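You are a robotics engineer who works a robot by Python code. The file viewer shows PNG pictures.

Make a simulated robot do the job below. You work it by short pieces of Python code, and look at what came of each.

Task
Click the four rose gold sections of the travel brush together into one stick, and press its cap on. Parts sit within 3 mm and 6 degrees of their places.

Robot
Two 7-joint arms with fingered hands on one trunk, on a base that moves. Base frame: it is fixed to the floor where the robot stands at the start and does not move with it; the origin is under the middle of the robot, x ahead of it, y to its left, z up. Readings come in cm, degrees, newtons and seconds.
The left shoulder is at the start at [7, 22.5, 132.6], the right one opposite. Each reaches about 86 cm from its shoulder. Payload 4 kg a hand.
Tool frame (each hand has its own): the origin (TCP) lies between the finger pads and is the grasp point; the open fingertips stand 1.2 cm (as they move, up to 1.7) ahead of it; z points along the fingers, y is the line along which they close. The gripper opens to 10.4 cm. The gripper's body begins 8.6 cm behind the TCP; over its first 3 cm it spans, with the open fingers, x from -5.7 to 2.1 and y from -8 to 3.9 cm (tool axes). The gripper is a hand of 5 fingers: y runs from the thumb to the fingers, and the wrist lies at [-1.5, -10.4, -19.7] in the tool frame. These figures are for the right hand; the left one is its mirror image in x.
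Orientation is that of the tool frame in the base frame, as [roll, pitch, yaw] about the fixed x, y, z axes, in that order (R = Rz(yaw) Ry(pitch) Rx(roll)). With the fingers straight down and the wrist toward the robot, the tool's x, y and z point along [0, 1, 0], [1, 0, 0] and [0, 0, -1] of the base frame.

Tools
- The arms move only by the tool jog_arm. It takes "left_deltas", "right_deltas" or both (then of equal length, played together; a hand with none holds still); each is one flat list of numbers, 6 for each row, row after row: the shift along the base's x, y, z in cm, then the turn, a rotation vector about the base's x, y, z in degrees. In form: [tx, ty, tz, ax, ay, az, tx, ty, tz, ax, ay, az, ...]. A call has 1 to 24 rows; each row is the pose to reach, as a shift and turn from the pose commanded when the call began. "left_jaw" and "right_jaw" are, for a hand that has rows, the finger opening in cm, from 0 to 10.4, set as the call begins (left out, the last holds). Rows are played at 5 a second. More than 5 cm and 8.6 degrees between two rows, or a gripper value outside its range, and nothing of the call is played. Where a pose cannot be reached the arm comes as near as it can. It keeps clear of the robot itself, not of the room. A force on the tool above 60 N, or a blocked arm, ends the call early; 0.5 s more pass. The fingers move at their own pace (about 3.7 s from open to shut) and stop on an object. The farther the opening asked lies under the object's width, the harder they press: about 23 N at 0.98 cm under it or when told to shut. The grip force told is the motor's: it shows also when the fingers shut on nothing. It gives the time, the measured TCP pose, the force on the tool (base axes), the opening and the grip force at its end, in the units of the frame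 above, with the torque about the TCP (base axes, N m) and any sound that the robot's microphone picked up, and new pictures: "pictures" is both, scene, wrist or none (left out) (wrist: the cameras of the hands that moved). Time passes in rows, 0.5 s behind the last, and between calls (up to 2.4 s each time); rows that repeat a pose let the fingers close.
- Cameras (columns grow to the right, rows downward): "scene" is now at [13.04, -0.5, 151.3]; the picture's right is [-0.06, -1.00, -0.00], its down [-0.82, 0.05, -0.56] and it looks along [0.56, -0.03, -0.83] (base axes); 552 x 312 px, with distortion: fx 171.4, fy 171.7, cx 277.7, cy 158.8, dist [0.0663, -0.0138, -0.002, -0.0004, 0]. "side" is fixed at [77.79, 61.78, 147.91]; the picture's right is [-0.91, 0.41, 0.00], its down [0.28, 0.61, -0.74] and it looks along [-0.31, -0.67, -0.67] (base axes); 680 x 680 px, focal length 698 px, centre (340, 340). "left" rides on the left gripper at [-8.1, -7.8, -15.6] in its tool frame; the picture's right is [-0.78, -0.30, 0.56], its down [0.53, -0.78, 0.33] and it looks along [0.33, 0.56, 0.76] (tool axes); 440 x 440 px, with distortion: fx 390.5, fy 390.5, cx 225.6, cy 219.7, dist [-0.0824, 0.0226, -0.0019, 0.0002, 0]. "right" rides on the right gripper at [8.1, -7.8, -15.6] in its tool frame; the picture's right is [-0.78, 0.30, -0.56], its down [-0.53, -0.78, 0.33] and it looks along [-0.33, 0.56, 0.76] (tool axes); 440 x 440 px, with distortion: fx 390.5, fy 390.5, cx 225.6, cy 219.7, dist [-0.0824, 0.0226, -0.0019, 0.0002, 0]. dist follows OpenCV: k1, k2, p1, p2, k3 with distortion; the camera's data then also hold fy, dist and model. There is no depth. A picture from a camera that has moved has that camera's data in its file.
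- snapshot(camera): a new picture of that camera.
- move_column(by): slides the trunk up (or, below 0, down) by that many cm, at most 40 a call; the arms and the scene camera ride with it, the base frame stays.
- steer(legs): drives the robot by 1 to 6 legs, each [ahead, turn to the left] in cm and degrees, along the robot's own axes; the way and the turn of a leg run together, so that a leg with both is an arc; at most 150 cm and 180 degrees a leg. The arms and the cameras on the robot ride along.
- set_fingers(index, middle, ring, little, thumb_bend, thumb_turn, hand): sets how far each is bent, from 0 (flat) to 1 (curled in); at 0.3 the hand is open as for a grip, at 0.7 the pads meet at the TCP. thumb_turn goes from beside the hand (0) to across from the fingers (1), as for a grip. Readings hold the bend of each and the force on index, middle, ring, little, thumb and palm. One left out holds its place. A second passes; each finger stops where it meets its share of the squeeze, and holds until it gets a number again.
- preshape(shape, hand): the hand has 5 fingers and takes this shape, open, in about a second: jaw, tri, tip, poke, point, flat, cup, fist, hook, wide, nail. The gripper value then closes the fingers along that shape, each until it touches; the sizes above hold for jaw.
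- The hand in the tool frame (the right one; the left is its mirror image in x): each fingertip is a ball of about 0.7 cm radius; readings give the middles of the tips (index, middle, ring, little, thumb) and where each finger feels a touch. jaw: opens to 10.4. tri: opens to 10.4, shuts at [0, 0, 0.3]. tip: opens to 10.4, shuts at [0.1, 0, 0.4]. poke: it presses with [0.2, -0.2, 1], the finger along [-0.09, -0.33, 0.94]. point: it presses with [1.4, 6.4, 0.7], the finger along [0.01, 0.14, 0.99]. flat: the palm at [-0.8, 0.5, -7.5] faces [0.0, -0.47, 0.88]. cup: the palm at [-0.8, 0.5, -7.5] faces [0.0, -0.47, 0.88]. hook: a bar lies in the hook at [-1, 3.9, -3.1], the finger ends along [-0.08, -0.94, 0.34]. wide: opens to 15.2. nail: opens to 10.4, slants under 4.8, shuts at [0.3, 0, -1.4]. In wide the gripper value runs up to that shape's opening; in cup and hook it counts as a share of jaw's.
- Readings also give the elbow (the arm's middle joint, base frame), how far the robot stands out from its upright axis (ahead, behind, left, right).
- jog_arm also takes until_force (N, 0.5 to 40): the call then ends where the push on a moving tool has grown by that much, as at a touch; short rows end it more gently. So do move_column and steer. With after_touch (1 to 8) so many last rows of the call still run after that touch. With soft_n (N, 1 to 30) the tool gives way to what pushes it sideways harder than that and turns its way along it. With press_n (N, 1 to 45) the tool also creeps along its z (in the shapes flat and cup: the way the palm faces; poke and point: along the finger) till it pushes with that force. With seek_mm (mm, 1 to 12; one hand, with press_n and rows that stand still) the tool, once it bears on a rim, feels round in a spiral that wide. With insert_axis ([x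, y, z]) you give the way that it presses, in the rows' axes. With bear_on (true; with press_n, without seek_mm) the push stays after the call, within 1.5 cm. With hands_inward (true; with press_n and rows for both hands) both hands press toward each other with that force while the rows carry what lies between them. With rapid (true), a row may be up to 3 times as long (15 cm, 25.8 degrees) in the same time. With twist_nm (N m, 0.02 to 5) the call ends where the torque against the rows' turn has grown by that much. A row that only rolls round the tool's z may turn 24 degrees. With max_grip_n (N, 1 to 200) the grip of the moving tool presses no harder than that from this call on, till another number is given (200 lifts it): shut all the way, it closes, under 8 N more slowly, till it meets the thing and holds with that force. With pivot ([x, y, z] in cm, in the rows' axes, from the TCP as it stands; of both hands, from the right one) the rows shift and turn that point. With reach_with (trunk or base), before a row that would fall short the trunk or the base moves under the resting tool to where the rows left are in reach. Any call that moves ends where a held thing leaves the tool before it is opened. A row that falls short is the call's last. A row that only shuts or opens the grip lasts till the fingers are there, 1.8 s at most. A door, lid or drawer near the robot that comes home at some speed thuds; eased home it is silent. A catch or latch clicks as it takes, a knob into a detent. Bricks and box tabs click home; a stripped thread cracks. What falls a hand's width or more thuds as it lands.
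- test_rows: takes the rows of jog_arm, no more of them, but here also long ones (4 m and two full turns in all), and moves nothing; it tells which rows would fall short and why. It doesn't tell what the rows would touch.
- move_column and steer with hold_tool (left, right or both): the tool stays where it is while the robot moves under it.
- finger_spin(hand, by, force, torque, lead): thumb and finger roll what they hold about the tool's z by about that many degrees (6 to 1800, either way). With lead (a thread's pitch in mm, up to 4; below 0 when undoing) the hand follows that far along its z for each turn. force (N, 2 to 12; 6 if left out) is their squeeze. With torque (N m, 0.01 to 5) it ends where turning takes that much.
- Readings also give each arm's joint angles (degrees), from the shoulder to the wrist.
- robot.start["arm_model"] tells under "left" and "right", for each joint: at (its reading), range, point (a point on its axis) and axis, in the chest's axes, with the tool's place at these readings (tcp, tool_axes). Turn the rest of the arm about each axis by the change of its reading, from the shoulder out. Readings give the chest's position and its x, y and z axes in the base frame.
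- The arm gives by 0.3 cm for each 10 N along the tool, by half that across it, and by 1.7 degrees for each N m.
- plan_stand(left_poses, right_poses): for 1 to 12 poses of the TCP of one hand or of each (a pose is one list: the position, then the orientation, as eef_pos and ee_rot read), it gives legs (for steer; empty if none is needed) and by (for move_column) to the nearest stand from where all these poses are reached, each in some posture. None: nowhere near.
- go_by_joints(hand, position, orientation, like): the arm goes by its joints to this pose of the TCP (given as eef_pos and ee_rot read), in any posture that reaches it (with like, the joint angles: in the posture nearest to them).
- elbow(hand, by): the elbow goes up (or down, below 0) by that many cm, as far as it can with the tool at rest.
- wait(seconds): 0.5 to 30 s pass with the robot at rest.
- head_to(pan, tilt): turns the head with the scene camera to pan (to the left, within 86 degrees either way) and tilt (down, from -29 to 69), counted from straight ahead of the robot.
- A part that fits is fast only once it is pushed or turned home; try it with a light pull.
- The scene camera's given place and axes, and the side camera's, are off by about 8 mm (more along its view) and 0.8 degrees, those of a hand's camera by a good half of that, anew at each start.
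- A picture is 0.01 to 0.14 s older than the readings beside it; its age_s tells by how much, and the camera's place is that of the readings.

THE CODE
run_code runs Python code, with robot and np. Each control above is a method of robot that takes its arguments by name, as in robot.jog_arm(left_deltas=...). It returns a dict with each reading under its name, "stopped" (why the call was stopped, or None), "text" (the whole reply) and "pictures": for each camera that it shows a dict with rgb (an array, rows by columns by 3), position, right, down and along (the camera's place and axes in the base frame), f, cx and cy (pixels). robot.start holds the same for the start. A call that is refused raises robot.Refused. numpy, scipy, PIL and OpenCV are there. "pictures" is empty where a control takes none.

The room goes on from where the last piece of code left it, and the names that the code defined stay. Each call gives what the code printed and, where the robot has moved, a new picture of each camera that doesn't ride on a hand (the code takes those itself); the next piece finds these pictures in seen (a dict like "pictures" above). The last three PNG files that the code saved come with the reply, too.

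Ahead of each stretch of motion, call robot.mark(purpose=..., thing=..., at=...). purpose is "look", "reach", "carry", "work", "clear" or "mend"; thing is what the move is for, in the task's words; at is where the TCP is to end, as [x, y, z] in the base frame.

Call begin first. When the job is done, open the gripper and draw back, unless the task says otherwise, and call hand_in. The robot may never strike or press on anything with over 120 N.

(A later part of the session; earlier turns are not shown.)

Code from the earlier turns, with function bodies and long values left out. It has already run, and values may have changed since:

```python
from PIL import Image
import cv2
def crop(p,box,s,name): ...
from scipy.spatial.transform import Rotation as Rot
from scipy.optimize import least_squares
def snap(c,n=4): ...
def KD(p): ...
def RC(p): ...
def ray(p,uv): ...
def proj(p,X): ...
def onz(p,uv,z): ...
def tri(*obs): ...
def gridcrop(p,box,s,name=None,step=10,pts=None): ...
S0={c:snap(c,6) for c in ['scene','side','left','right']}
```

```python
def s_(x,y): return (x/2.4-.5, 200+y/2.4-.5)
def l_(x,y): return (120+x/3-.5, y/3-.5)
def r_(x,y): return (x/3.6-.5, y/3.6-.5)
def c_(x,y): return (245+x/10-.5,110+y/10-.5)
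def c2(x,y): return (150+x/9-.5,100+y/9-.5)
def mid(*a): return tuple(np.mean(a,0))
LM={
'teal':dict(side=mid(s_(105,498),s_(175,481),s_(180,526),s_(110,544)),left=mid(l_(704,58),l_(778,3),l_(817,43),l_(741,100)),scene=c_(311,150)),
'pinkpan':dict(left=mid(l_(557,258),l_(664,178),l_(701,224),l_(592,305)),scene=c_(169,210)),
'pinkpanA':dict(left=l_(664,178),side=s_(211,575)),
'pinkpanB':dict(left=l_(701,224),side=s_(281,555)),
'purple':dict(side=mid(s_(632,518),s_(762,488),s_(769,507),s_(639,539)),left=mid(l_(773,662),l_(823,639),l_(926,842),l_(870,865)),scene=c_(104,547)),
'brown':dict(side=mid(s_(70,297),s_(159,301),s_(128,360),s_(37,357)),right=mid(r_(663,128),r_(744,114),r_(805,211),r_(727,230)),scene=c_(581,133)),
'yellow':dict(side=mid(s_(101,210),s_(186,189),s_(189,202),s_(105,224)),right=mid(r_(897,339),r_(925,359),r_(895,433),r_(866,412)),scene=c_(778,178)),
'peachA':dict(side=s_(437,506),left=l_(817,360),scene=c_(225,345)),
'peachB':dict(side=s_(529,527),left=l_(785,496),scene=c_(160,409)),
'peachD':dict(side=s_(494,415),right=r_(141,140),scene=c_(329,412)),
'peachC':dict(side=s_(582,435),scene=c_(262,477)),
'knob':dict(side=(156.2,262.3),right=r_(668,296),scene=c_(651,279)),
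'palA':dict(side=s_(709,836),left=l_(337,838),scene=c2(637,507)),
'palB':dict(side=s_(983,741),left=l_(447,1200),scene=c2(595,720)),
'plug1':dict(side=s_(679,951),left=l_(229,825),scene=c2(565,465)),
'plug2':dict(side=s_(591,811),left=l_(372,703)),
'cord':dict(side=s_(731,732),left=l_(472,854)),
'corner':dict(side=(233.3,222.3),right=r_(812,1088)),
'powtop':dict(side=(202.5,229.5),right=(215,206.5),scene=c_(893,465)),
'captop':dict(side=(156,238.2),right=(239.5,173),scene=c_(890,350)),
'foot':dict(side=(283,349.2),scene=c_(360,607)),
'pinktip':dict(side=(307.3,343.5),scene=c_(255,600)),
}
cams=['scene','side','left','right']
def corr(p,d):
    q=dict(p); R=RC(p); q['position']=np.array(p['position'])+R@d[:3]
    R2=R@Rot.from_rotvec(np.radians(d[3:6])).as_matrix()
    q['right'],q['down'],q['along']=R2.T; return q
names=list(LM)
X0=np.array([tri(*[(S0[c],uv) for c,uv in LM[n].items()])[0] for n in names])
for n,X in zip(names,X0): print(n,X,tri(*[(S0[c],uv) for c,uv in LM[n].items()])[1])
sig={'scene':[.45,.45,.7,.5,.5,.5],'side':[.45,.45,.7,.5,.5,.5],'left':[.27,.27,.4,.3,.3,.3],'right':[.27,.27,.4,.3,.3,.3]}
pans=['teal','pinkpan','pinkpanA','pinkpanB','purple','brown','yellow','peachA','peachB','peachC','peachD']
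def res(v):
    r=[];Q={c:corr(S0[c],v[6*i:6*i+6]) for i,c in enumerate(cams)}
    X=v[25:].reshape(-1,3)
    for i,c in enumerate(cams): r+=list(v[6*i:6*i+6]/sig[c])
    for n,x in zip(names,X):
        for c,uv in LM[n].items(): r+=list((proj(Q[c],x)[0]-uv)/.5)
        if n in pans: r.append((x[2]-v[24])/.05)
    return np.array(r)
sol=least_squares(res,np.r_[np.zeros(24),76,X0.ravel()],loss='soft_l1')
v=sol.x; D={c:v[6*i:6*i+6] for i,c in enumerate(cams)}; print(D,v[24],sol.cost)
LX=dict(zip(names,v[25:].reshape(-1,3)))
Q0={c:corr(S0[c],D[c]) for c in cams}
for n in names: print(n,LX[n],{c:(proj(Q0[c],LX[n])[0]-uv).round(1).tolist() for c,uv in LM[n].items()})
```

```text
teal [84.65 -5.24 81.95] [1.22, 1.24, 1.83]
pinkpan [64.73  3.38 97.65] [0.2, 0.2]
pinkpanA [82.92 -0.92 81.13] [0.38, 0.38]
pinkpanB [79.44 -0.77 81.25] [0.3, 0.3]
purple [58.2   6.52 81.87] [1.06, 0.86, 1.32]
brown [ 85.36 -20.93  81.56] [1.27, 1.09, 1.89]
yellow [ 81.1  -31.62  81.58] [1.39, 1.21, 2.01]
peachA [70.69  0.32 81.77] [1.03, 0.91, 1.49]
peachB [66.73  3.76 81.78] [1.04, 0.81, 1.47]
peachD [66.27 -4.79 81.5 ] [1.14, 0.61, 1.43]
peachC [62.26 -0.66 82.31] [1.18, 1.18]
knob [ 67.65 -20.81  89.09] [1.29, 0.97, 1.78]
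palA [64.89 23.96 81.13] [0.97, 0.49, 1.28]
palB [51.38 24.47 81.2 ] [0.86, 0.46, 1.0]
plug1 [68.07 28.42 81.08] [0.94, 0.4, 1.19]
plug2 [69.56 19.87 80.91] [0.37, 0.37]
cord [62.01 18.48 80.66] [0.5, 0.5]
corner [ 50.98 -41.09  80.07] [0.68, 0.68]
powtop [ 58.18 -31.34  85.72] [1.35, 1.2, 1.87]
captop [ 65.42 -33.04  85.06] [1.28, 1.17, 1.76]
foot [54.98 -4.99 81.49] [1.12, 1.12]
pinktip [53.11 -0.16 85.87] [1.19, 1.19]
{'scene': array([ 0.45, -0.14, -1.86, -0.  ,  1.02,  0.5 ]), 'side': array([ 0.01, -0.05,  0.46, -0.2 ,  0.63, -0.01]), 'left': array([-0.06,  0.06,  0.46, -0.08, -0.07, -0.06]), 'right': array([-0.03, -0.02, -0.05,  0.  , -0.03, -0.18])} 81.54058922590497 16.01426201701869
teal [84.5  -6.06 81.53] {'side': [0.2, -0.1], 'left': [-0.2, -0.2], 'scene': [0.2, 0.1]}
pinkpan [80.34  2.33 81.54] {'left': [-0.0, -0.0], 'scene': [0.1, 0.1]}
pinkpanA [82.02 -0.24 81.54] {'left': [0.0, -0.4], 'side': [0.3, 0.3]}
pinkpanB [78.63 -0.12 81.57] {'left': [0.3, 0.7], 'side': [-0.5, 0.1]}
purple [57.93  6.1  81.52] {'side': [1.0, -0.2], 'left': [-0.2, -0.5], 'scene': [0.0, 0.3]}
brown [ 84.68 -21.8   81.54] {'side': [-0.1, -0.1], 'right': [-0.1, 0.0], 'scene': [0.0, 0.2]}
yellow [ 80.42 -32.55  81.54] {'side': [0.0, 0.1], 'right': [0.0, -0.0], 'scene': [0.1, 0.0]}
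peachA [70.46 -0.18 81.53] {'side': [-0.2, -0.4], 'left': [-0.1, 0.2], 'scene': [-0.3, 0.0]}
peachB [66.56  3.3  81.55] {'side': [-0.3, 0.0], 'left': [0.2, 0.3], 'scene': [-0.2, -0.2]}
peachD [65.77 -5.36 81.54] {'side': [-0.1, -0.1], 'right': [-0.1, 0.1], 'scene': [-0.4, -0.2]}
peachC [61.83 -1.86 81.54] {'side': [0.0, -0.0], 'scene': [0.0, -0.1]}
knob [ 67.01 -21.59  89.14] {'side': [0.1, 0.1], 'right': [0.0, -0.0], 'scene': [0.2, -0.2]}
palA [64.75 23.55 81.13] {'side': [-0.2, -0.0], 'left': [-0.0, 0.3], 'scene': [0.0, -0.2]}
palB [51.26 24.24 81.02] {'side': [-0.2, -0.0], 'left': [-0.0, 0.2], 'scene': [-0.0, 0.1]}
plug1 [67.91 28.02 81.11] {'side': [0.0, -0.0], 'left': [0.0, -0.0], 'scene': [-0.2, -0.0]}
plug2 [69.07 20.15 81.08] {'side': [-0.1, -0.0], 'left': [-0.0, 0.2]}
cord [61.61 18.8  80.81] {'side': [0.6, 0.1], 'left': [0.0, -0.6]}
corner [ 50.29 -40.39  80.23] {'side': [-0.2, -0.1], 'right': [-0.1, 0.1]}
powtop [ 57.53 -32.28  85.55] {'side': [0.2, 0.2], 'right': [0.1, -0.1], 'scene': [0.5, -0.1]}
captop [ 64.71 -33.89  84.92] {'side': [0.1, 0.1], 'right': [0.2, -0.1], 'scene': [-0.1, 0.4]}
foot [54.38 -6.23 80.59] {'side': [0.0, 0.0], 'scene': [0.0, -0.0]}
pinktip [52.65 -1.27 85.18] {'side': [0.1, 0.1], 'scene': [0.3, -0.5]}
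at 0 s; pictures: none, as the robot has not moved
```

```python
ZT=80.45
sd,sc,lf,rt=Q0['side'],Q0['scene'],Q0['left'],Q0['right']
print('eye bottom',onz(lf,(179.5,255.3),ZT),'tip',tri((lf,(155,244.7)),(sd,(244.6,609))))
print('sponge bottom',onz(sd,(310,369.3),ZT))
print('foot',onz(sd,(283,349.7),ZT))
print('powder',onz(rt,(194.5,219),ZT),onz(sd,(206.3,256.3),ZT))
print('cap',onz(rt,(222.5,186),ZT))
print('facial head',tri((sd,(253,636)),(sc,(177,120.3))),'top',tri((sd,(255.5,662)),(sc,(169,117))))
print('gray box bottom',onz(sd,s_(521,945),ZT),onz(sd,s_(303,1060),ZT),onz(lf,l_(552,420),ZT),onz(lf,l_(258,675),ZT))
print('gray top',tri((sd,s_(354,577)),(lf,l_(467,318))))
print('lid top',tri((sd,s_(588,417)),(lf,l_(587,483))),tri((sd,s_(859,347)),(lf,l_(830,962))))
for z in (83,84,85,86): print('teal',z,onz(sd,(309,659),z),onz(lf,(142,248),z),onz(sc,(169.5,140.3),z),onz(sc,(174,132),z))
print('rod top',tri((sd,(160.5,214)),(sc,c_(562,130))))
print('pinkbox',tri((sd,s_(470,130)),(rt,r_(622,470))),tri((sd,s_(312,158)),(rt,r_(750,318))),tri((sd,s_(504,232)),(rt,r_(340,222))),tri((sd,s_(332,268)),(rt,r_(502,89))))
print('table edge',onz(rt,r_(0,745),ZT),onz(rt,r_(812,1080),ZT),onz(rt,r_(978,235),ZT),onz(sd,(680,660),ZT))
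print(robot.start['arm_model'])
```

```text
eye bottom [72.19 30.02 80.45] tip (array([72.18, 29.88, 85.29]), [0.02, 0.02])
sponge bottom [52.46 -1.13 80.45]
foot [54.37 -6.27 80.45]
powder [ 57.84 -32.32  80.45] [ 57.6  -32.21  80.45]
cap [ 64.98 -34.1   80.45]
facial head (array([73.29, 38.51, 97.78]), [0.18, 0.18]) top (array([73.81, 41.08, 99.38]), [0.27, 0.27])
gray box bottom [73.81 24.63 80.45] [83.27 25.68 80.45] [76.01  8.64 80.45] [73.93 24.86 80.45]
gray top (array([75.75,  8.63, 88.09]), [0.01, 0.01])
lid top (array([63.81,  7.66, 92.49]), [0.02, 0.02]) (array([50.39,  8.45, 92.45]), [0.11, 0.11])
teal 83 [68.23 35.68 83.  ] [74.88 33.85 83.  ] [74.84 49.43 83.  ] [80.58 48.64 83.  ]
teal 84 [68.37 36.08 84.  ] [74.04 33.03 84.  ] [73.95 48.71 84.  ] [79.6  47.93 84.  ]
teal 85 [68.52 36.48 85.  ] [73.2  32.22 85.  ] [73.05 47.99 85.  ] [78.62 47.23 85.  ]
teal 86 [68.66 36.88 86.  ] [72.35 31.41 86.  ] [72.15 47.27 86.  ] [77.64 46.52 86.  ]
rod top (array([ 66.05, -15.56, 100.27]), [0.02, 0.02])
pinkbox (array([ 61.05, -23.3 ,  87.78]), [0.01, 0.01]) (array([ 70.41, -24.47,  87.71]), [0.01, 0.01]) (array([ 62.13, -12.72,  87.93]), [0.0, 0.0]) (array([ 71.6 , -13.65,  87.77]), [0.11, 0.11])
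table edge [ 46.33 -13.53  80.45] [ 50.46 -40.18  80.45] [ 95.33 -33.74  80.45] [35.8  49.57 80.45]
{'left': {'at': [23.41, 11.08, -23.07, 115.12, 4.62, -98.22, 25.73], 'range': [[-66.0, 170.0], [-23.0, 147.0], [-147.0, 147.0], [2.0, 144.0], [-164.0, 164.0], [-115.0, 115.0], [-172.0, 172.0]], 'point': [[6.98, 15.51, 0.01], [6.98, 22.51, 0.01], [10.84, 24.41, -8.91], [21.6, 28.08, -29.12], [29.26, 23.84, -24.04], [42.45, 14.78, -10.32], [45.76, 14.78, -14.72]], 'axis': [[0.0, -1.0, 0.0001], [0.9177, 0.0, 0.3974], [-0.39, -0.1921, 0.9006], [-0.2893, -0.9029, -0.3178], [-0.626, 0.4297, -0.6508], [-0.3466, -0.9009, -0.2613], [-0.6019, 0.0, 0.7985]], 'slides': [False, False, False, False, False, False, False], 'tcp': [52.9, 13.28, -30.05], 'tool_axes': [[-0.0001, 1.0, 0.0], [1.0, 0.0001, 0.0002], [0.0002, 0.0, -1.0]]}, 'right': {'at': [-2.51, 33.11, 2.83, 143.25, 27.24, -98.63, 24.69], 'range': [[-66.0, 170.0], [-23.0, 147.0], [-147.0, 147.0], [2.0, 144.0], [-164.0, 164.0], [-115.0, 115.0], [-172.0, 172.0]], 'point': [[6.98, -15.49, 0.01], [6.98, -22.49, 0.01], [6.62, -27.9, -8.27], [7.77, -40.6, -27.64], [15.55, -37.23, -22.11], [28.77, -28.52, -8.19], [32.08, -28.52, -12.58]], 'axis': [[0.0, -1.0, 0.0001], [-0.999, 0.0, 0.0436], [-0.0365, -0.5464, -0.8367], [-0.0256, -0.8365, 0.5473], [0.627, 0.413, 0.6605], [0.3336, -0.9086, 0.2514], [0.602, 0.0, -0.7985]], 'slides': [False, False, False, False, False, False, False], 'tcp': [39.22, -27.02, -27.91], 'tool_axes': [[-0.0001, 1.0, 0.0], [1.0, 0.0001, 0.0002], [0.0002, 0.0, -1.0]]}}
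at 0 s; pictures: none, as the robot has not moved
```

```python
print('baseboard foot',onz(rt,r_(378,935),0),onz(rt,r_(312,1110),0),onz(sd,(420,408),0),onz(sd,(503,368),0))
def Rt(yaw): return Rot.from_euler('xyz',[180,0,90+yaw],degrees=True)
st=robot.start
def test(h,poses):
    p0=np.array(st[h+'_eef_pos']);R0=Rot.from_euler('xyz',st[h+'_ee_rot'],degrees=True)
    rows=[]
    for p,y in poses: rows+=list(np.array(p)-p0)+list((Rt(y)*R0.inv()).as_rotvec(degrees=True))
    print(robot.test_rows(**{h+'_deltas':[float(x) for x in rows]})['text'])
test('left',[((72.2,29.8,93),-10),((72.2,29.8,82.2),-10),((72.2,29.8,98),-10),((54.4,-6.2,98),-20),((54.4,-6.2,84),-20),((52.5,-1.2,82),5)])
test('right',[((57.7,-32.3,92),0),((57.7,-32.3,82),0),((54.4,-6.2,95),10),((65,-34,83),-10),((54.4,-6.2,99),10)])
gridcrop(S0['side'],(260,0,460,360),3,'a.png',step=20)
```

```text
baseboard foot [ 78.86 -37.16   0.  ] [ 62.53 -39.4    0.  ] [  0.07 -48.84   0.  ] [-30.68 -52.47   0.  ]
every row is in reach
left fingertips at the last pose, as now bent (base frame): [[58.3, -1.3, 81.7], [58.3, 0.4, 81.6], [58.2, 2.1, 82.0], [57.8, 3.6, 83.9], [46.6, -1.7, 81.8]]
every row is in reach
right fingertips at the last pose, as now bent (base frame): [[59.9, -4.6, 98.8], [60.3, -6.3, 98.7], [60.6, -8.0, 99.1], [60.7, -9.5, 101.0], [48.5, -7.3, 98.9]]
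at 0 s; pictures: scene, side, a.png
```

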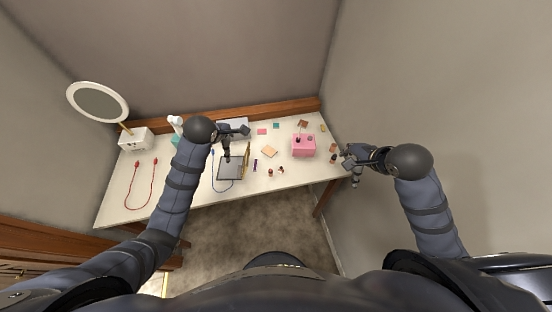

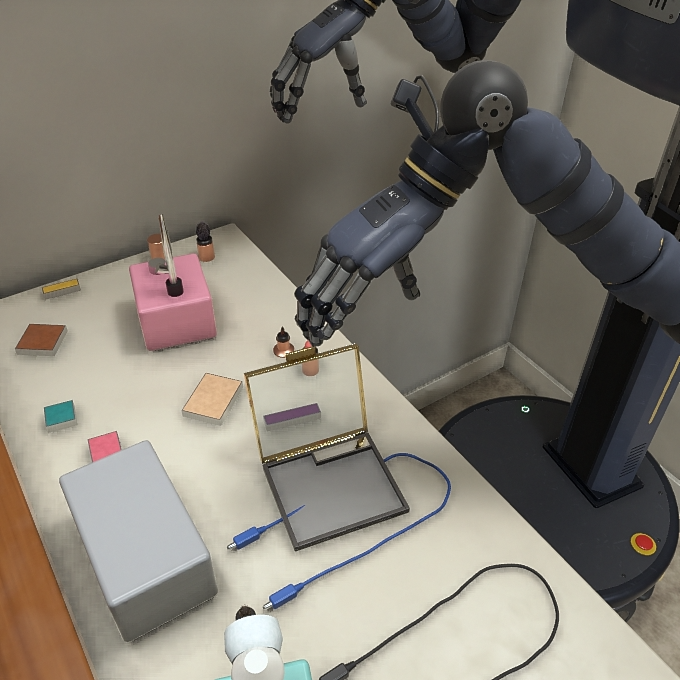

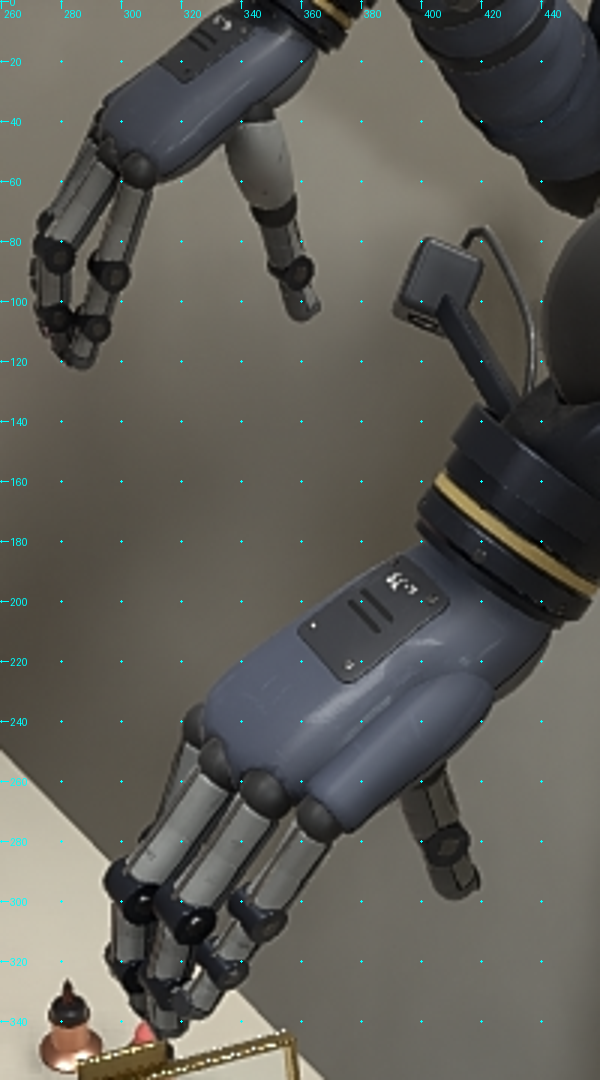

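```python
print('head end top',onz(sd,(256,615),99.8),onz(sd,(256,615),99.0))
from scipy.interpolate import PchipInterpolator
from scipy.spatial.transform import Slerp
last=robot.start
def pose(h,r=None):
    r=r or last
    return np.array(r[h+'_eef_pos'],float),Rot.from_euler('xyz',r[h+'_ee_rot'],degrees=True)
def show(r,h):
    print('t',r['time'],'stopped',r['stopped'])
    for k in ['eef_pos','ee_rot','ft_force','wrist_torque','gripper_width','finger_force','finger forces','fingertips','elbow']: print('  ',k,r.get(h+'_'+k))
    known=set(robot.start.keys())
    for k in r:
        if k not in known: print('  *',k,r[k])
def path(h,wps,R1=None,step=3.0,n=None):
    p0,R0=pose(h); R1=R0 if R1 is None else R1
    W=np.vstack([p0]+[np.array(w,float) for w in wps]); s=np.r_[0,np.cumsum(np.linalg.norm(np.diff(W,axis=0),axis=1)+1e-6)]
    f=PchipInterpolator(s/s[-1],W); rv=(R1*R0.inv()).as_rotvec(degrees=True)
    n=n or int(min(24,max(2,np.ceil(s[-1]/step*1.3),np.ceil(np.linalg.norm(rv)/5*1.3))))
    t=np.arange(1,n+1)/n; u=.4*t+.6*(3*t**2-2*t**3)
    return np.hstack([f(u)-p0,np.outer(u,rv)])
def jog(h,rows,jaw=None,quiet=False,**kw):
    global last
    a={h+'_deltas':[float(x) for x in np.ravel(rows)]}
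    if jaw is not None: a[h+'_jaw']=jaw
    last=robot.jog_arm(**a,**kw)
    if not quiet: show(last,h)
    return last
robot.mark(purpose='reach',thing='second brush section (brown tip)',at=[72.2,29.9,82.5])
last=robot.move_column(by=-6)
last=robot.preshape(shape='tri',hand='left'); show(last,'left'); print(last['left_bend'])
r=jog('left',path('left',[(62,23,95),(69.5,29,90)],Rt(-8)),jaw=4.2)
print(r['text'])
L1=snap('left'); rL1=r; gridcrop(L1,(0,0,440,440),2.4,'a.png',step=20)
```

```text
head end top [72.87 37.97 99.8 ] [72.79 37.58 99.  ]
t 2.2 stopped None
   eef_pos [52.93, 13.31, 96.66]
   ee_rot [179.9, 0.0, 90.0]
   ft_force [0.4, -0.2, 0.2]
   wrist_torque [0.01, 0.01, -0.01]
   gripper_width 10.22
   finger_force 0.0
   finger forces [0.0, 0.0, 0.0, 0.0, 0.0, 0.0]
   fingertips [[-0.7, 5.81, 0.32], [0.87, 5.87, 0.43], [2.55, -0.83, -4.97], [3.58, -0.94, -5.55], [0.02, -5.9, 0.22]]
   elbow [21.6, 27.91, 97.59]
[0.31, 0.3, 0.92, 0.92, 0.3, 0.97]
t 5.0 stopped None
   eef_pos [69.44, 28.92, 89.85]
   ee_rot [-179.6, 0.0, 82.0]
   ft_force [0.4, -0.3, 0.5]
   wrist_torque [-0.04, 0.02, 0.03]
   gripper_width 4.04
   finger_force 0.1
   finger forces [0.1, 0.0, 0.0, 0.0, 0.0, 0.0]
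   fingertips [[-0.73, 2.77, 0.47], [0.91, 2.8, 0.46], [2.46, -0.66, -5.47], [3.59, -0.75, -6.2], [0.03, -2.91, 0.22]]
   elbow [29.01, 33.21, 104.28]
  * left joints allow a turn about the tool's z of [50.0, -100.0]
time: 5.0
left_eef_pos: [69.44, 28.92, 89.85]
left_ee_rot: [-179.6, 0.0, 82.0]
left_ft_force: [0.4, -0.3, 0.5]
left_wrist_torque: [-0.04, 0.02, 0.03]
left_gripper_width: 4.04
left_finger_force: 0.1
left_shape: tri
left_bend: [0.54, 0.53, 0.95, 0.96, 0.54, 1.0]
left_finger forces: [0.1, 0.0, 0.0, 0.0, 0.0, 0.0]
left_fingertips: [[-0.73, 2.77, 0.47], [0.91, 2.8, 0.46], [2.46, -0.66, -5.47], [3.59, -0.75, -6.2], [0.03, -2.91, 0.22]]
left_joint angles: [40.8, 20.0, -14.4, 65.9, 27.6, -66.5, -3.9]
left_elbow: [29.01, 33.21, 104.28]
right_eef_pos: [39.31, -27.07, 98.65]
right_ee_rot: [179.9, 0.0, 89.9]
right_ft_force: [0.3, -0.7, -0.8]
right_wrist_torque: [0.01, 0.04, -0.03]
right_gripper_width: 10.37
right_finger_force: 0.1
right_shape: jaw
right_bend: [0.3, 0.3, 0.3, 0.3, 0.3, 0.97]
right_finger forces: [0.0, 0.0, 0.0, 0.0, 0.0, 0.0]
right_fingertips: [[0.6, 5.79, 0.26], [-1.02, 5.94, 0.37], [-2.8, 5.9, -0.03], [-4.33, 5.64, -1.93], [-0.02, -5.94, 0.21]]
right_joint angles: [-2.5, 33.2, 2.8, 143.2, 27.3, -98.6, 24.7]
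right_elbow: [7.81, -40.53, 98.81]
left joints allow a turn about the tool's z of: [50.0, -100.0]
trunk travel left (down, up): [-76.1, 17.9]
robot x, y, heading: [-0.12, -0.14, -0.2]
stands out: [76.0, 27.0, 40.1, 48.1]
chest position: [0.05, -0.03, 126.62]
chest axes: [[1.0, 0.0, -0.0001], [0.0, 1.0, 0.0], [0.0001, 0.0, 1.0]]
head pan, tilt: [-3.4, 55.7]
at 5 s; pictures: scene, side, a.png
```

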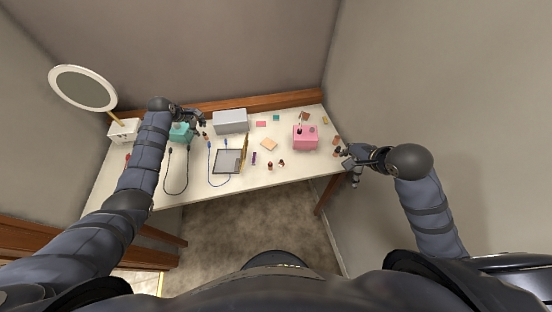

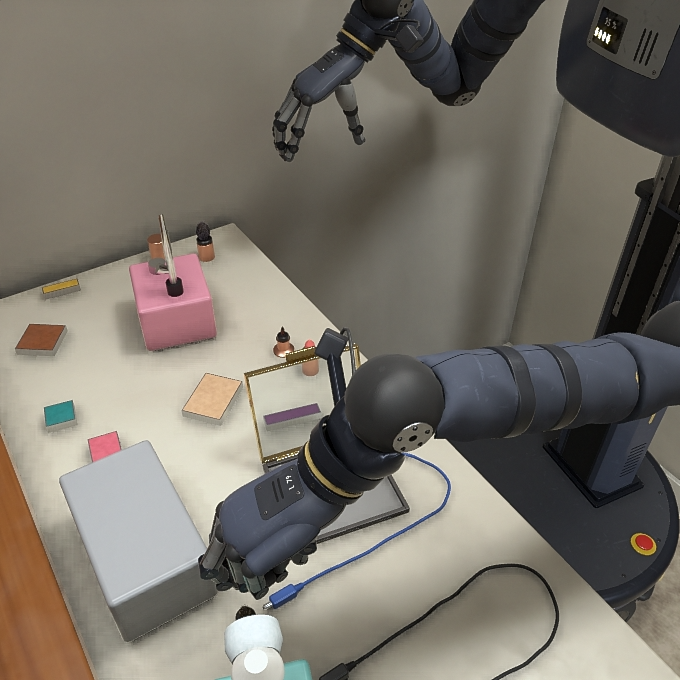

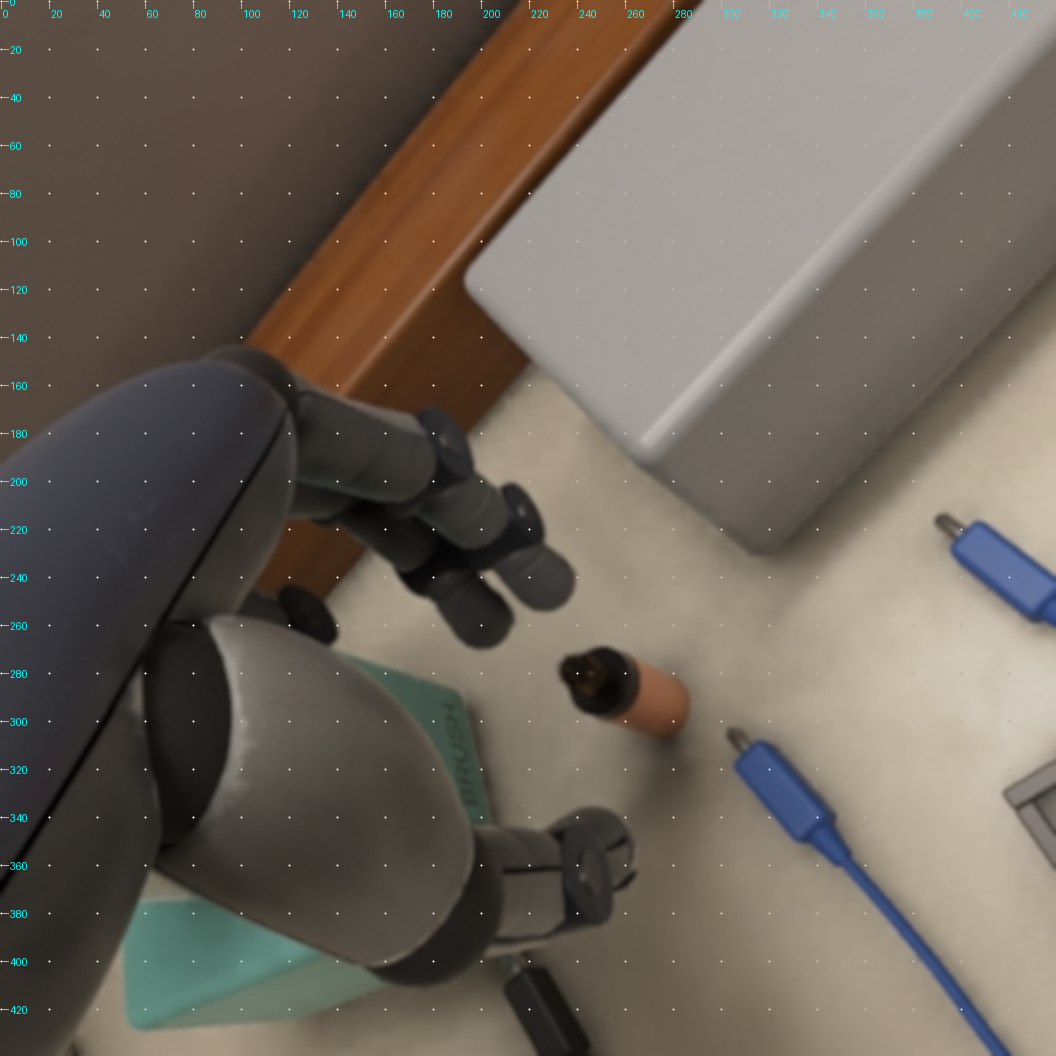

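```python
def circ(c,r,n=36,R=None):
    a=np.linspace(0,2*np.pi,n,endpoint=False); P=r*np.c_[np.cos(a),np.sin(a),0*a]
    if R is not None: P=R.apply(P)
    return np.array(c)+P
def sph(p,c,r,n=24):
    d=c-p['position']; d/=np.linalg.norm(d); e=np.cross(d,[0,0,1.]); e/=np.linalg.norm(e); g=np.cross(d,e)
    a=np.linspace(0,2*np.pi,n,endpoint=False); return c+r*(np.outer(np.cos(a),e)+np.outer(np.sin(a),g))
def tips(h,r=None):
    r=r or last; p,R=pose(h,r); return p+R.apply(np.array(r[h+'_fingertips']))
rr=robot.snapshot(camera='left'); print(rr.keys()); print(rr['text'])
q=corr(L1,D['left']); T=tips('left')
pts=np.vstack([sph(q,T[0],.7),sph(q,T[1],.7),circ([72.19,30.02,ZT],1.0),circ([72.19,30.02,ZT+2.8],1.0)])
gridcrop(L1,(175,215,315,325),8,'a.png',pts=proj(q,pts))
g=dict(L1); g['rgb']=(255*(L1['rgb']/255.)**.6).astype(np.uint8)
gridcrop(g,(225,260,295,315),15,'b.png')
```

```text
dict_keys(['stopped', 'text', 'taken', 'pictures'])
taken
at 5 s; pictures: a.png, b.png
```

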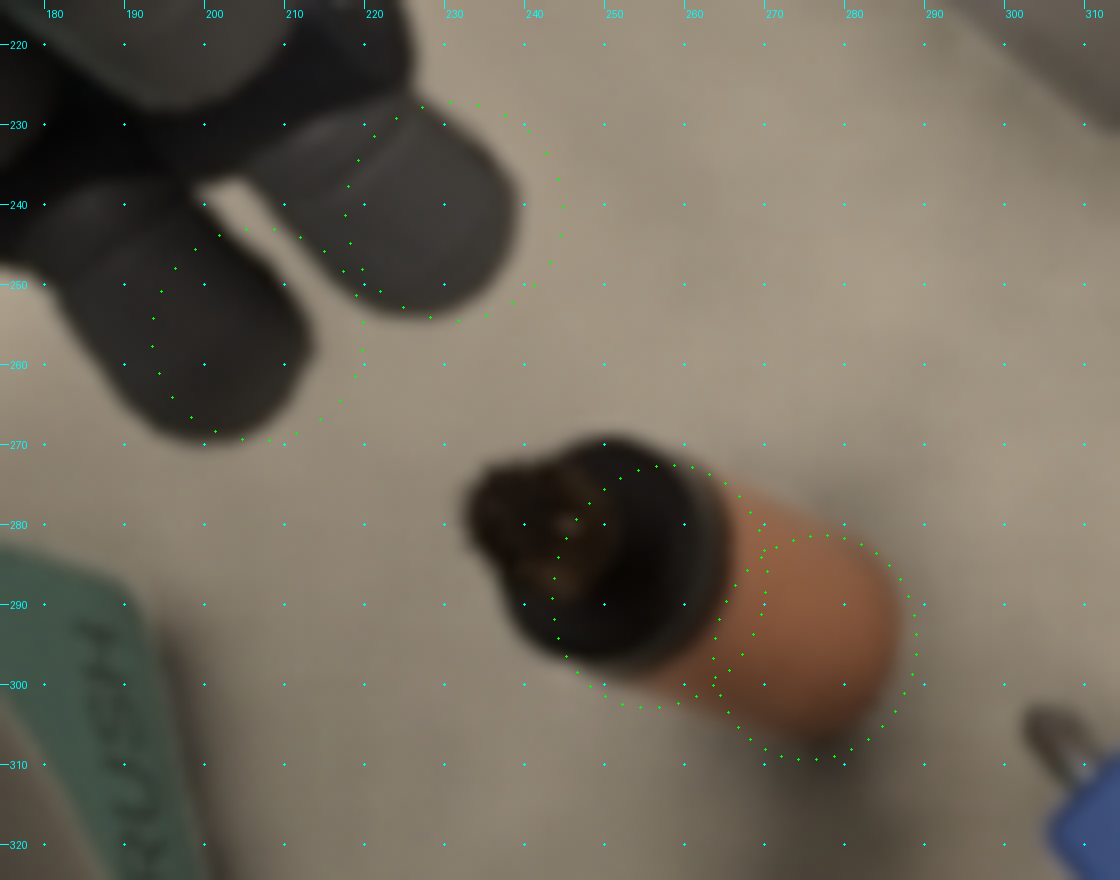

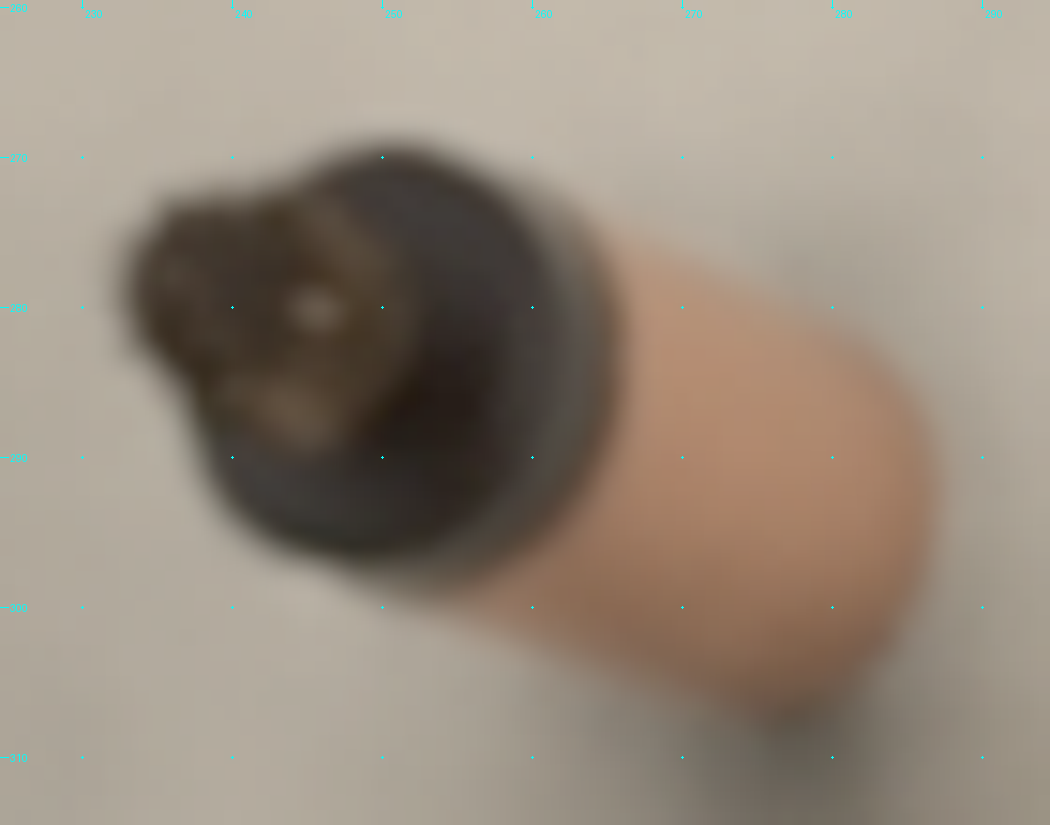

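```python
OBS=[(S0[c],c,n,uv,.5) for n in LM for c,uv in LM[n].items()]
def a_(x,y): return (x/2.4-.5,y/2.4-.5)
OBS+=[(L1,'left','plug1',a_(784,791),1.5),(L1,'left','plug2',a_(1008,570),1.5),(L1,'left','palA',a_(1003,792),1.2),
      (L1,'left','eyeb',(273.7,293.3),.7),(S0['left'],'left','eyeb',(179.5,255.3),.5),
      (L1,'left','eyet',(238.5,279),.8),(S0['left'],'left','eyet',(155.5,245),.6),(S0['side'],'side','eyet',(244.6,609.5),.8)]
FIX=[(L1,'left',T[0],(226,241),1.5),(L1,'left',T[1],(200.5,257),1.5)]
TABLE=['eyeb']
def BA():
    global D,LX,ZT
    nm=sorted({o[2] for o in OBS}); 
    X0=np.array([LX[n] if n in LX else tri(*[(corr(o[0],D[o[1]]),o[3]) for o in OBS if o[2]==n])[0] for n in nm])
    def res(v,pr=False):
        d={c:v[6*i:6*i+6] for i,c in enumerate(cams)}; X=dict(zip(nm,v[26:].reshape(-1,3))); r=[]; cache={}
        def Q(p,c):
            if id(p) not in cache: cache[id(p)]=corr(p,d[c])
            return cache[id(p)]
        for c in cams: r+=list(d[c]/sig[c])
        for p,c,n,uv,s in OBS:
            e=(proj(Q(p,c),X[n])[0]-uv); r+=list(e/s)
            if pr and np.abs(e).max()>1.5*s: print(c,n,e)
        for p,c,x,uv,s in FIX:
            e=(proj(Q(p,c),x)[0]-uv); r+=list(e/s)
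            if pr: print('fix',c,e)
        for n in pans: r.append((X[n][2]-v[24])/.05)
        for n in TABLE: r.append((X[n][2]-v[25])/.03)
        return np.array(r)
    s=least_squares(res,np.r_[np.concatenate([D[c] for c in cams]),81.5,ZT,X0.ravel()]); v=s.x; res(v,True)
    D={c:v[6*i:6*i+6] for i,c in enumerate(cams)}; LX=dict(zip(nm,v[26:].reshape(-1,3))); print(D,'pan',v[24],'table',v[25],s.cost)
BA(); print(LX['eyeb'],LX['eyet'],LX['foot'],LX['plug1'],LX['corner'],LX['cord'])
sd=corr(S0['side'],D['side'])
pts=np.vstack([sph(sd,t,.7,12) for h in ('left','right') for t in tips(h,robot.start)])
gridcrop(S0['side'],(260,70,380,130),8,'a.png',pts=proj(sd,pts))
gridcrop(S0['side'],(285,265,430,355),8,'b.png',pts=proj(sd,pts))
ims=[]
for h in ('left','right'):
    q=corr(S0[h],D[h]); ims.append(np.array(gridcrop(S0[h],(120,150,330,440),3,pts=proj(q,np.vstack([sph(q,t,.7) for t in tips(h,robot.start)])),step=20)))
Image.fromarray(np.hstack(ims)).save('c.png')
```

```text
side purple [ 0.91 -0.29]
fix left [-0.22  0.36]
fix left [ 0.83 -0.14]
{'scene': array([ 0.59, -0.05, -1.77, -0.01,  1.03,  0.54]), 'side': array([-0.09,  0.01,  0.2 , -0.32,  0.61,  0.07]), 'left': array([ 0.3 ,  0.09,  0.56,  0.08, -0.27,  0.01]), 'right': array([-0.04,  0.09,  0.12, -0.13,  0.06, -0.13])} pan 81.09026032165117 table 80.14253261581025 25.791041902926946
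[72.45 29.97 80.14] [72.46 29.93 84.86] [54.5  -6.4  80.14] [68.14 28.03 80.68] [ 50.36 -40.77  79.73] [61.79 18.75 80.35]
at 5 s; pictures: a.png, b.png, c.png
```

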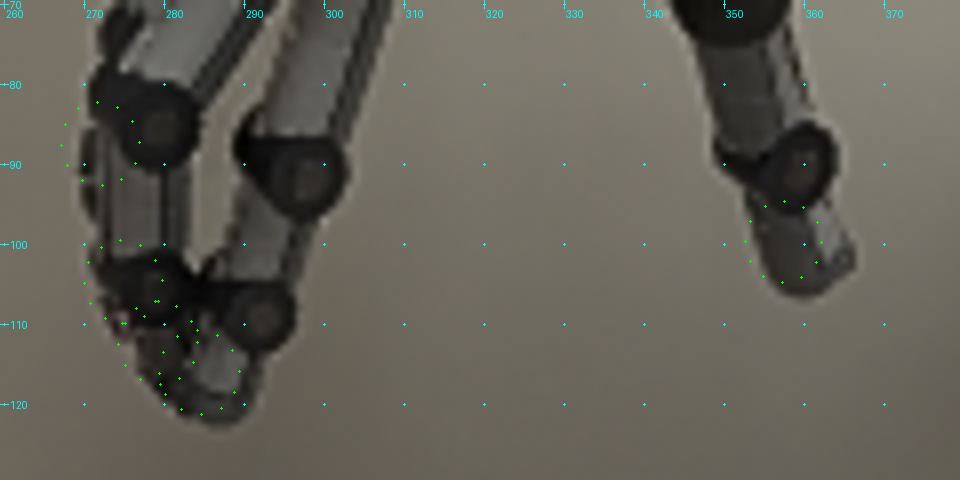

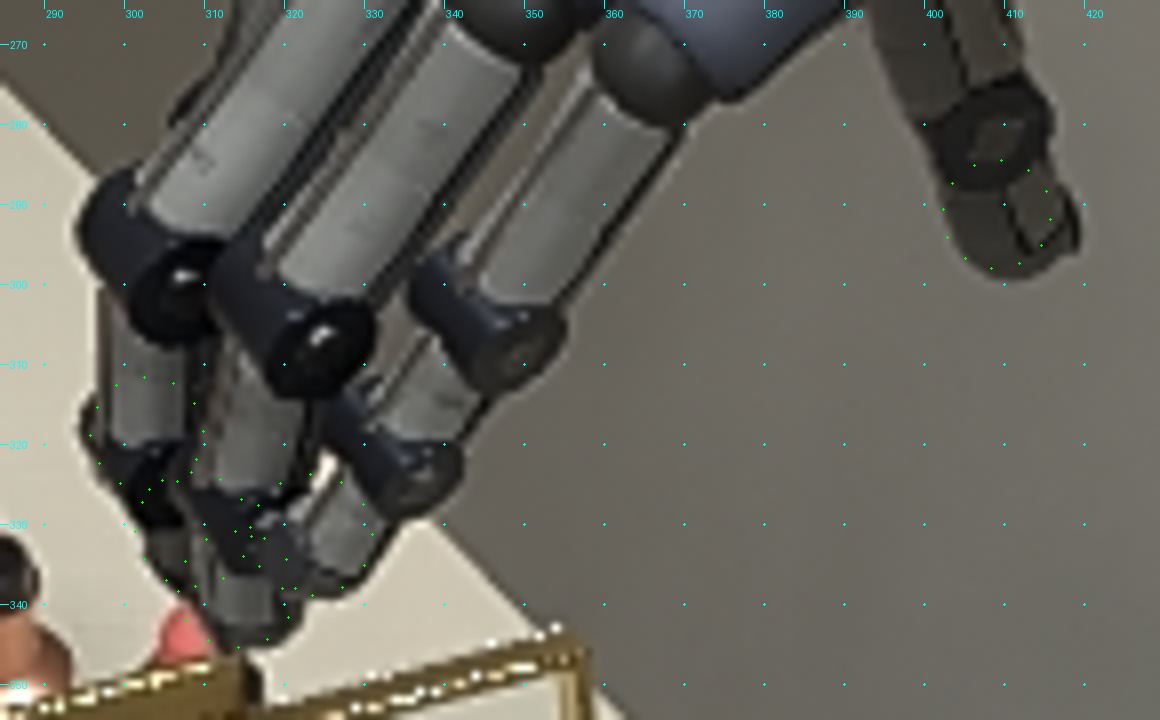

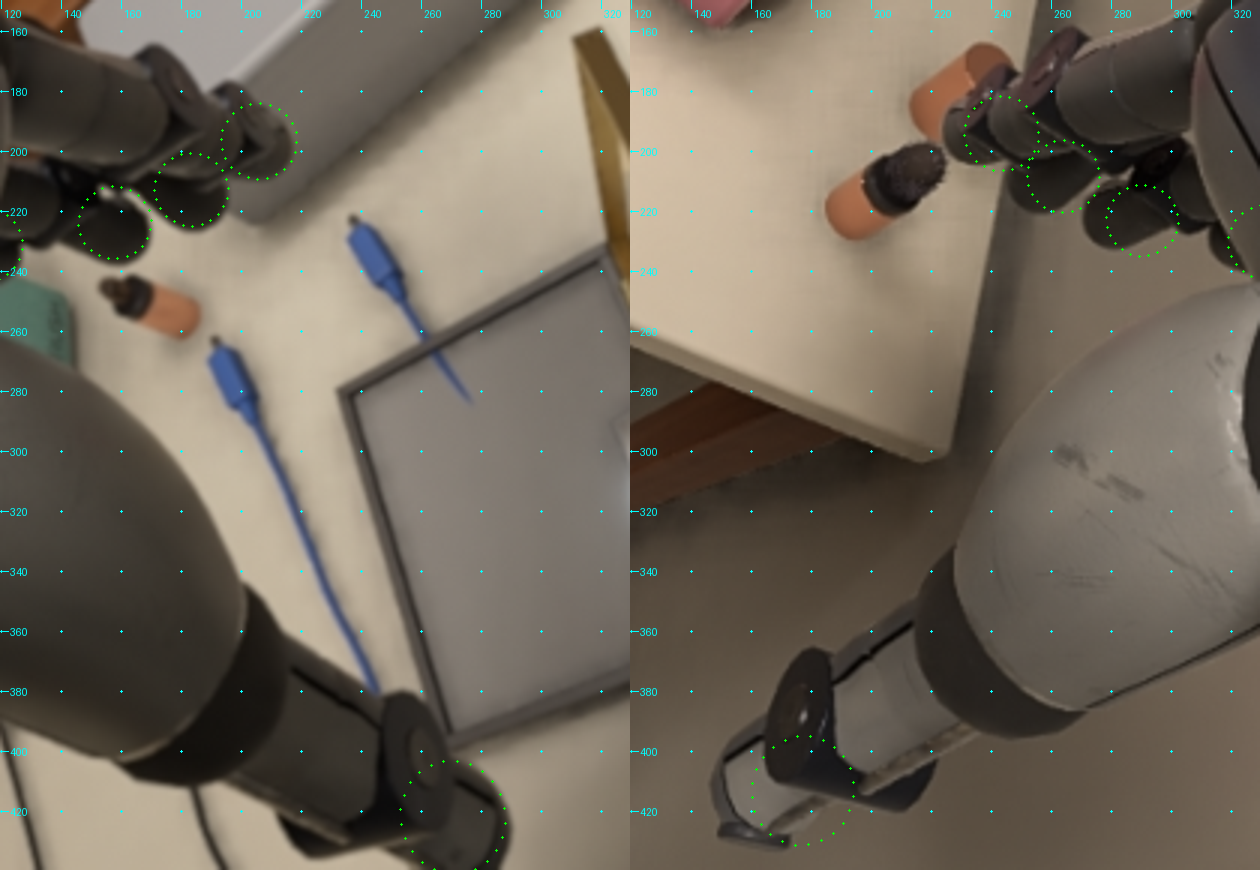

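```python
TR=tips('right',robot.start);TL=tips('left',robot.start)
FIX+=[(S0['right'],'right',TR[i],uv,s) for i,uv,s in [(0,(236,192.3),1.5),(1,(257,209),1.5),(2,(283,221),1.5),(4,(165,412),2.5)]]
FIX+=[(S0['left'],'left',TL[i],uv,s) for i,uv,s in [(0,(204,197),1.5),(1,(183,214.5),1.5),(2,(157.5,225.5),1.5),(4,(272,421),2.5)]]
FIX+=[(S0['side'],'side',TR[4],(359,101.3),1),(S0['side'],'side',TR[0],(285.8,117.5),1),(S0['side'],'side',TL[4],(410,291.7),1)]
BA(); print(LX['eyeb'],LX['eyet'],LX['foot'],LX['plug1'],LX['corner'],LX['cord'],LX['powtop'],LX['captop'])
ZT=LX['eyeb'][2]; q=corr(L1,D['left']); E=LX['eyeb']
pts=np.vstack([circ(E,.98),circ(E+[0,0,2.95],.98),circ(E+[0,0,3.45],.92)])
gridcrop(g,(225,260,295,315),15,'a.png',pts=proj(q,pts))
S1=snap('side',6); C1=snap('scene',6)
sd=corr(S1,D['side']); F=onz(sd,(283,349.8),ZT); print(F)
pts=np.vstack([circ(F,1.5),circ(F+[0,0,2.4],.95),circ(F+[0,0,2.9],.8)])
gridcrop(S1,(262,318,330,382),15,'b.png',pts=proj(sd,pts))
```

```text
side purple [ 1.04 -0.18]
left purple [-0.25 -0.83]
fix left [-0.59  1.27]
fix left [0.47 0.66]
fix right [0.35 0.72]
fix right [ 0.17 -1.55]
fix right [0.58 1.17]
fix right [ 1.54 -0.89]
fix left [1.64 0.53]
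fix left [ 0.09 -1.  ]
fix left [ 0.07 -1.  ]
fix left [-2.38  1.21]
fix side [-0.21 -0.06]
fix side [ 0.1  -0.05]
fix side [-0.14  0.35]
{'scene': array([ 0.65, -0.1 , -2.03,  0.  ,  1.12,  0.41]), 'side': array([-0.02,  0.14,  0.03, -0.17,  0.49, -0.01]), 'left': array([ 0.28,  0.06,  0.5 ,  0.12, -0.15, -0.13]), 'right': array([ 0.41,  0.14,  0.13, -0.15, -0.06, -0.3 ])} pan 81.05531710045832 table 80.02652507731517 32.008591625191535
[72.52 29.93 80.03] [72.51 29.9  84.79] [54.58 -6.62 80.12] [68.18 27.96 80.6 ] [ 50.5  -41.2   79.75] [61.84 18.65 80.3 ] [ 57.81 -32.95  85.16] [ 65.05 -34.57  84.52]
[54.59 -6.6  80.03]
at 5 s; pictures: a.png, b.png
```

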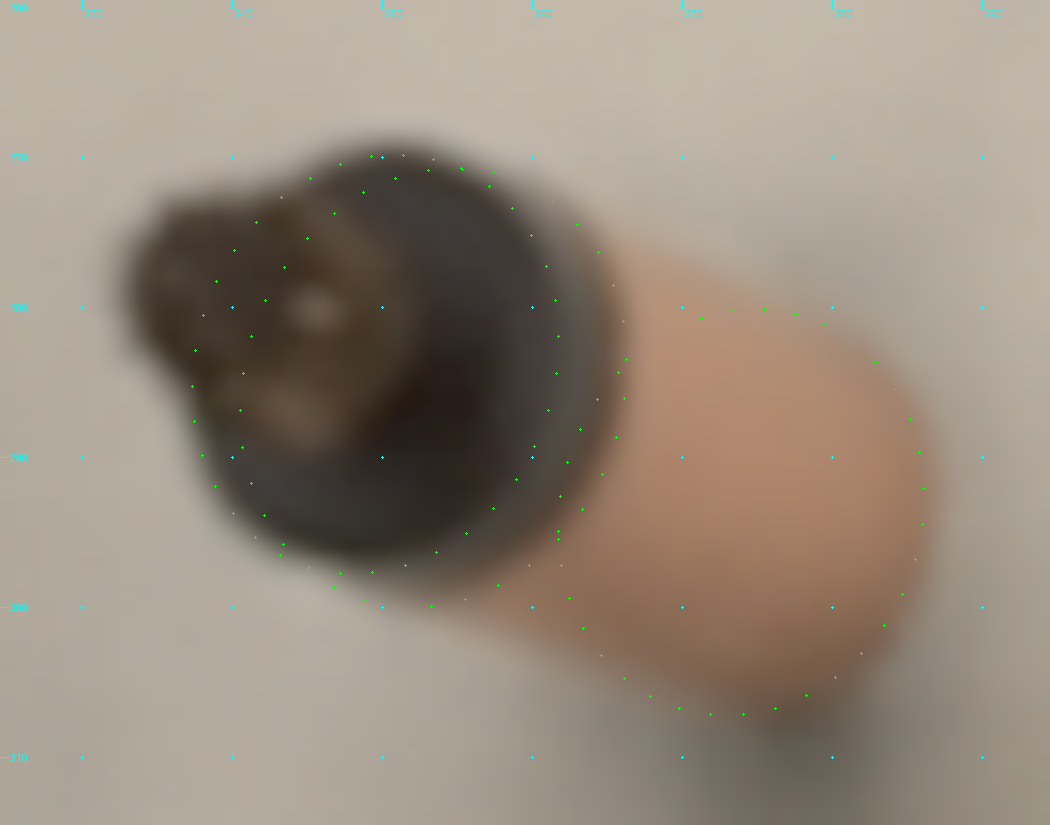

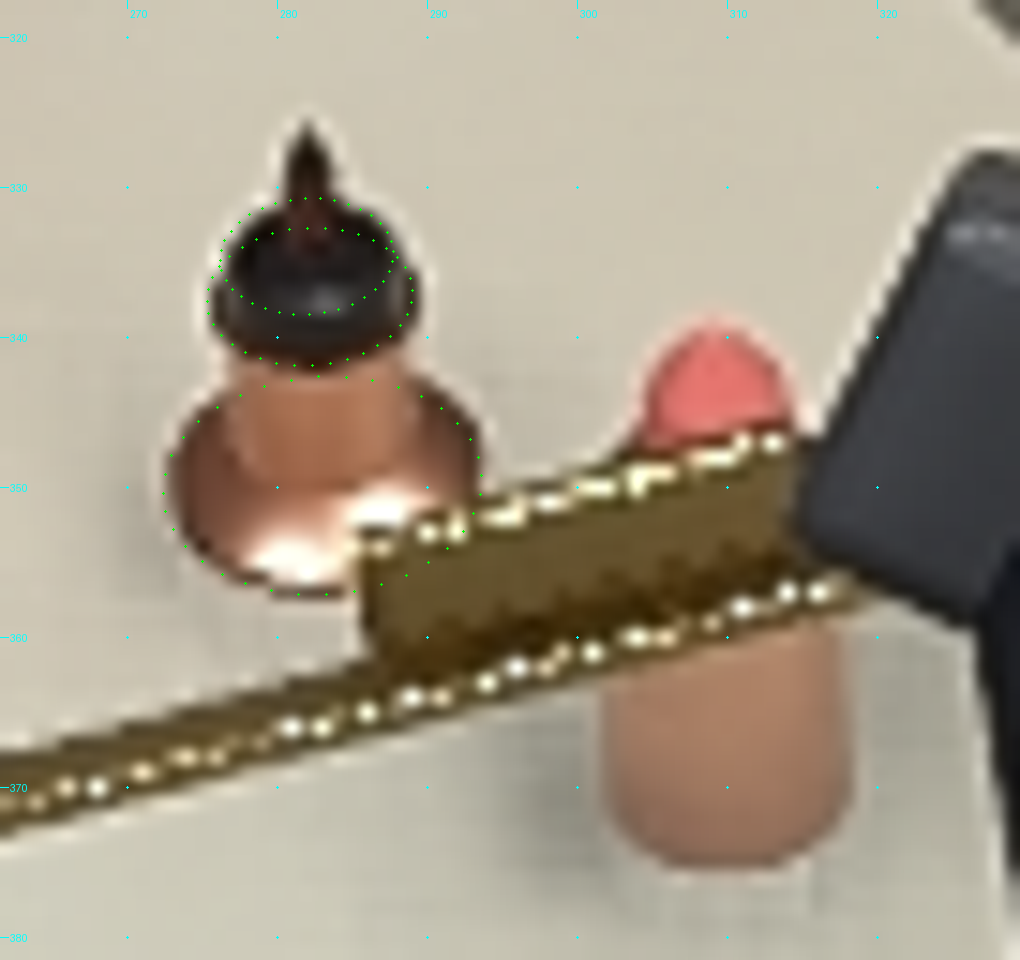

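```python
G=E+[0,0,2.05]-Rt(-8).apply([.07,.09,0]); print(G)
robot.mark(purpose='reach',thing='second brush section (brown tip)',at=G.tolist())
r=jog('left',path('left',[G+[-.15,-.05,4.7],G+[0,0,2.5],G],Rt(-8),n=10),until_force=4)
L2=snap('left'); rL2=r; q=corr(L2,D['left']); T=tips('left')
pts=np.vstack([sph(q,T[0],.7),sph(q,T[1],.7),sph(q,T[4],.8),circ(E,1.0),circ(E+[0,0,2.95],1.0),circ(E+[0,0,3.45],.92)])
def gam(p,k=.65):
    g=dict(p); g['rgb']=(255*(p['rgb']/255.)**k).astype(np.uint8); return g
gridcrop(gam(L2),(160,220,300,360),7.5,'a.png',pts=proj(q,pts))
```

```text
[72.42 29.87 82.08]
t 9.0 stopped None
   eef_pos [72.56, 29.86, 82.22]
   ee_rot [179.9, 0.1, 82.1]
   ft_force [-0.1, -0.7, -0.9]
   wrist_torque [-0.04, -0.04, -0.01]
   gripper_width 4.04
   finger_force 0.0
   finger forces [0.0, 0.0, 0.0, 0.0, 0.0, 0.0]
   fingertips [[-0.73, 2.77, 0.47], [0.91, 2.8, 0.46], [2.46, -0.66, -5.47], [3.59, -0.75, -6.2], [0.03, -2.91, 0.22]]
   elbow [31.39, 30.88, 106.36]
  * left joints allow a turn about the tool's z of [20.0, -70.0]
at 9 s; pictures: scene, side, a.png
```

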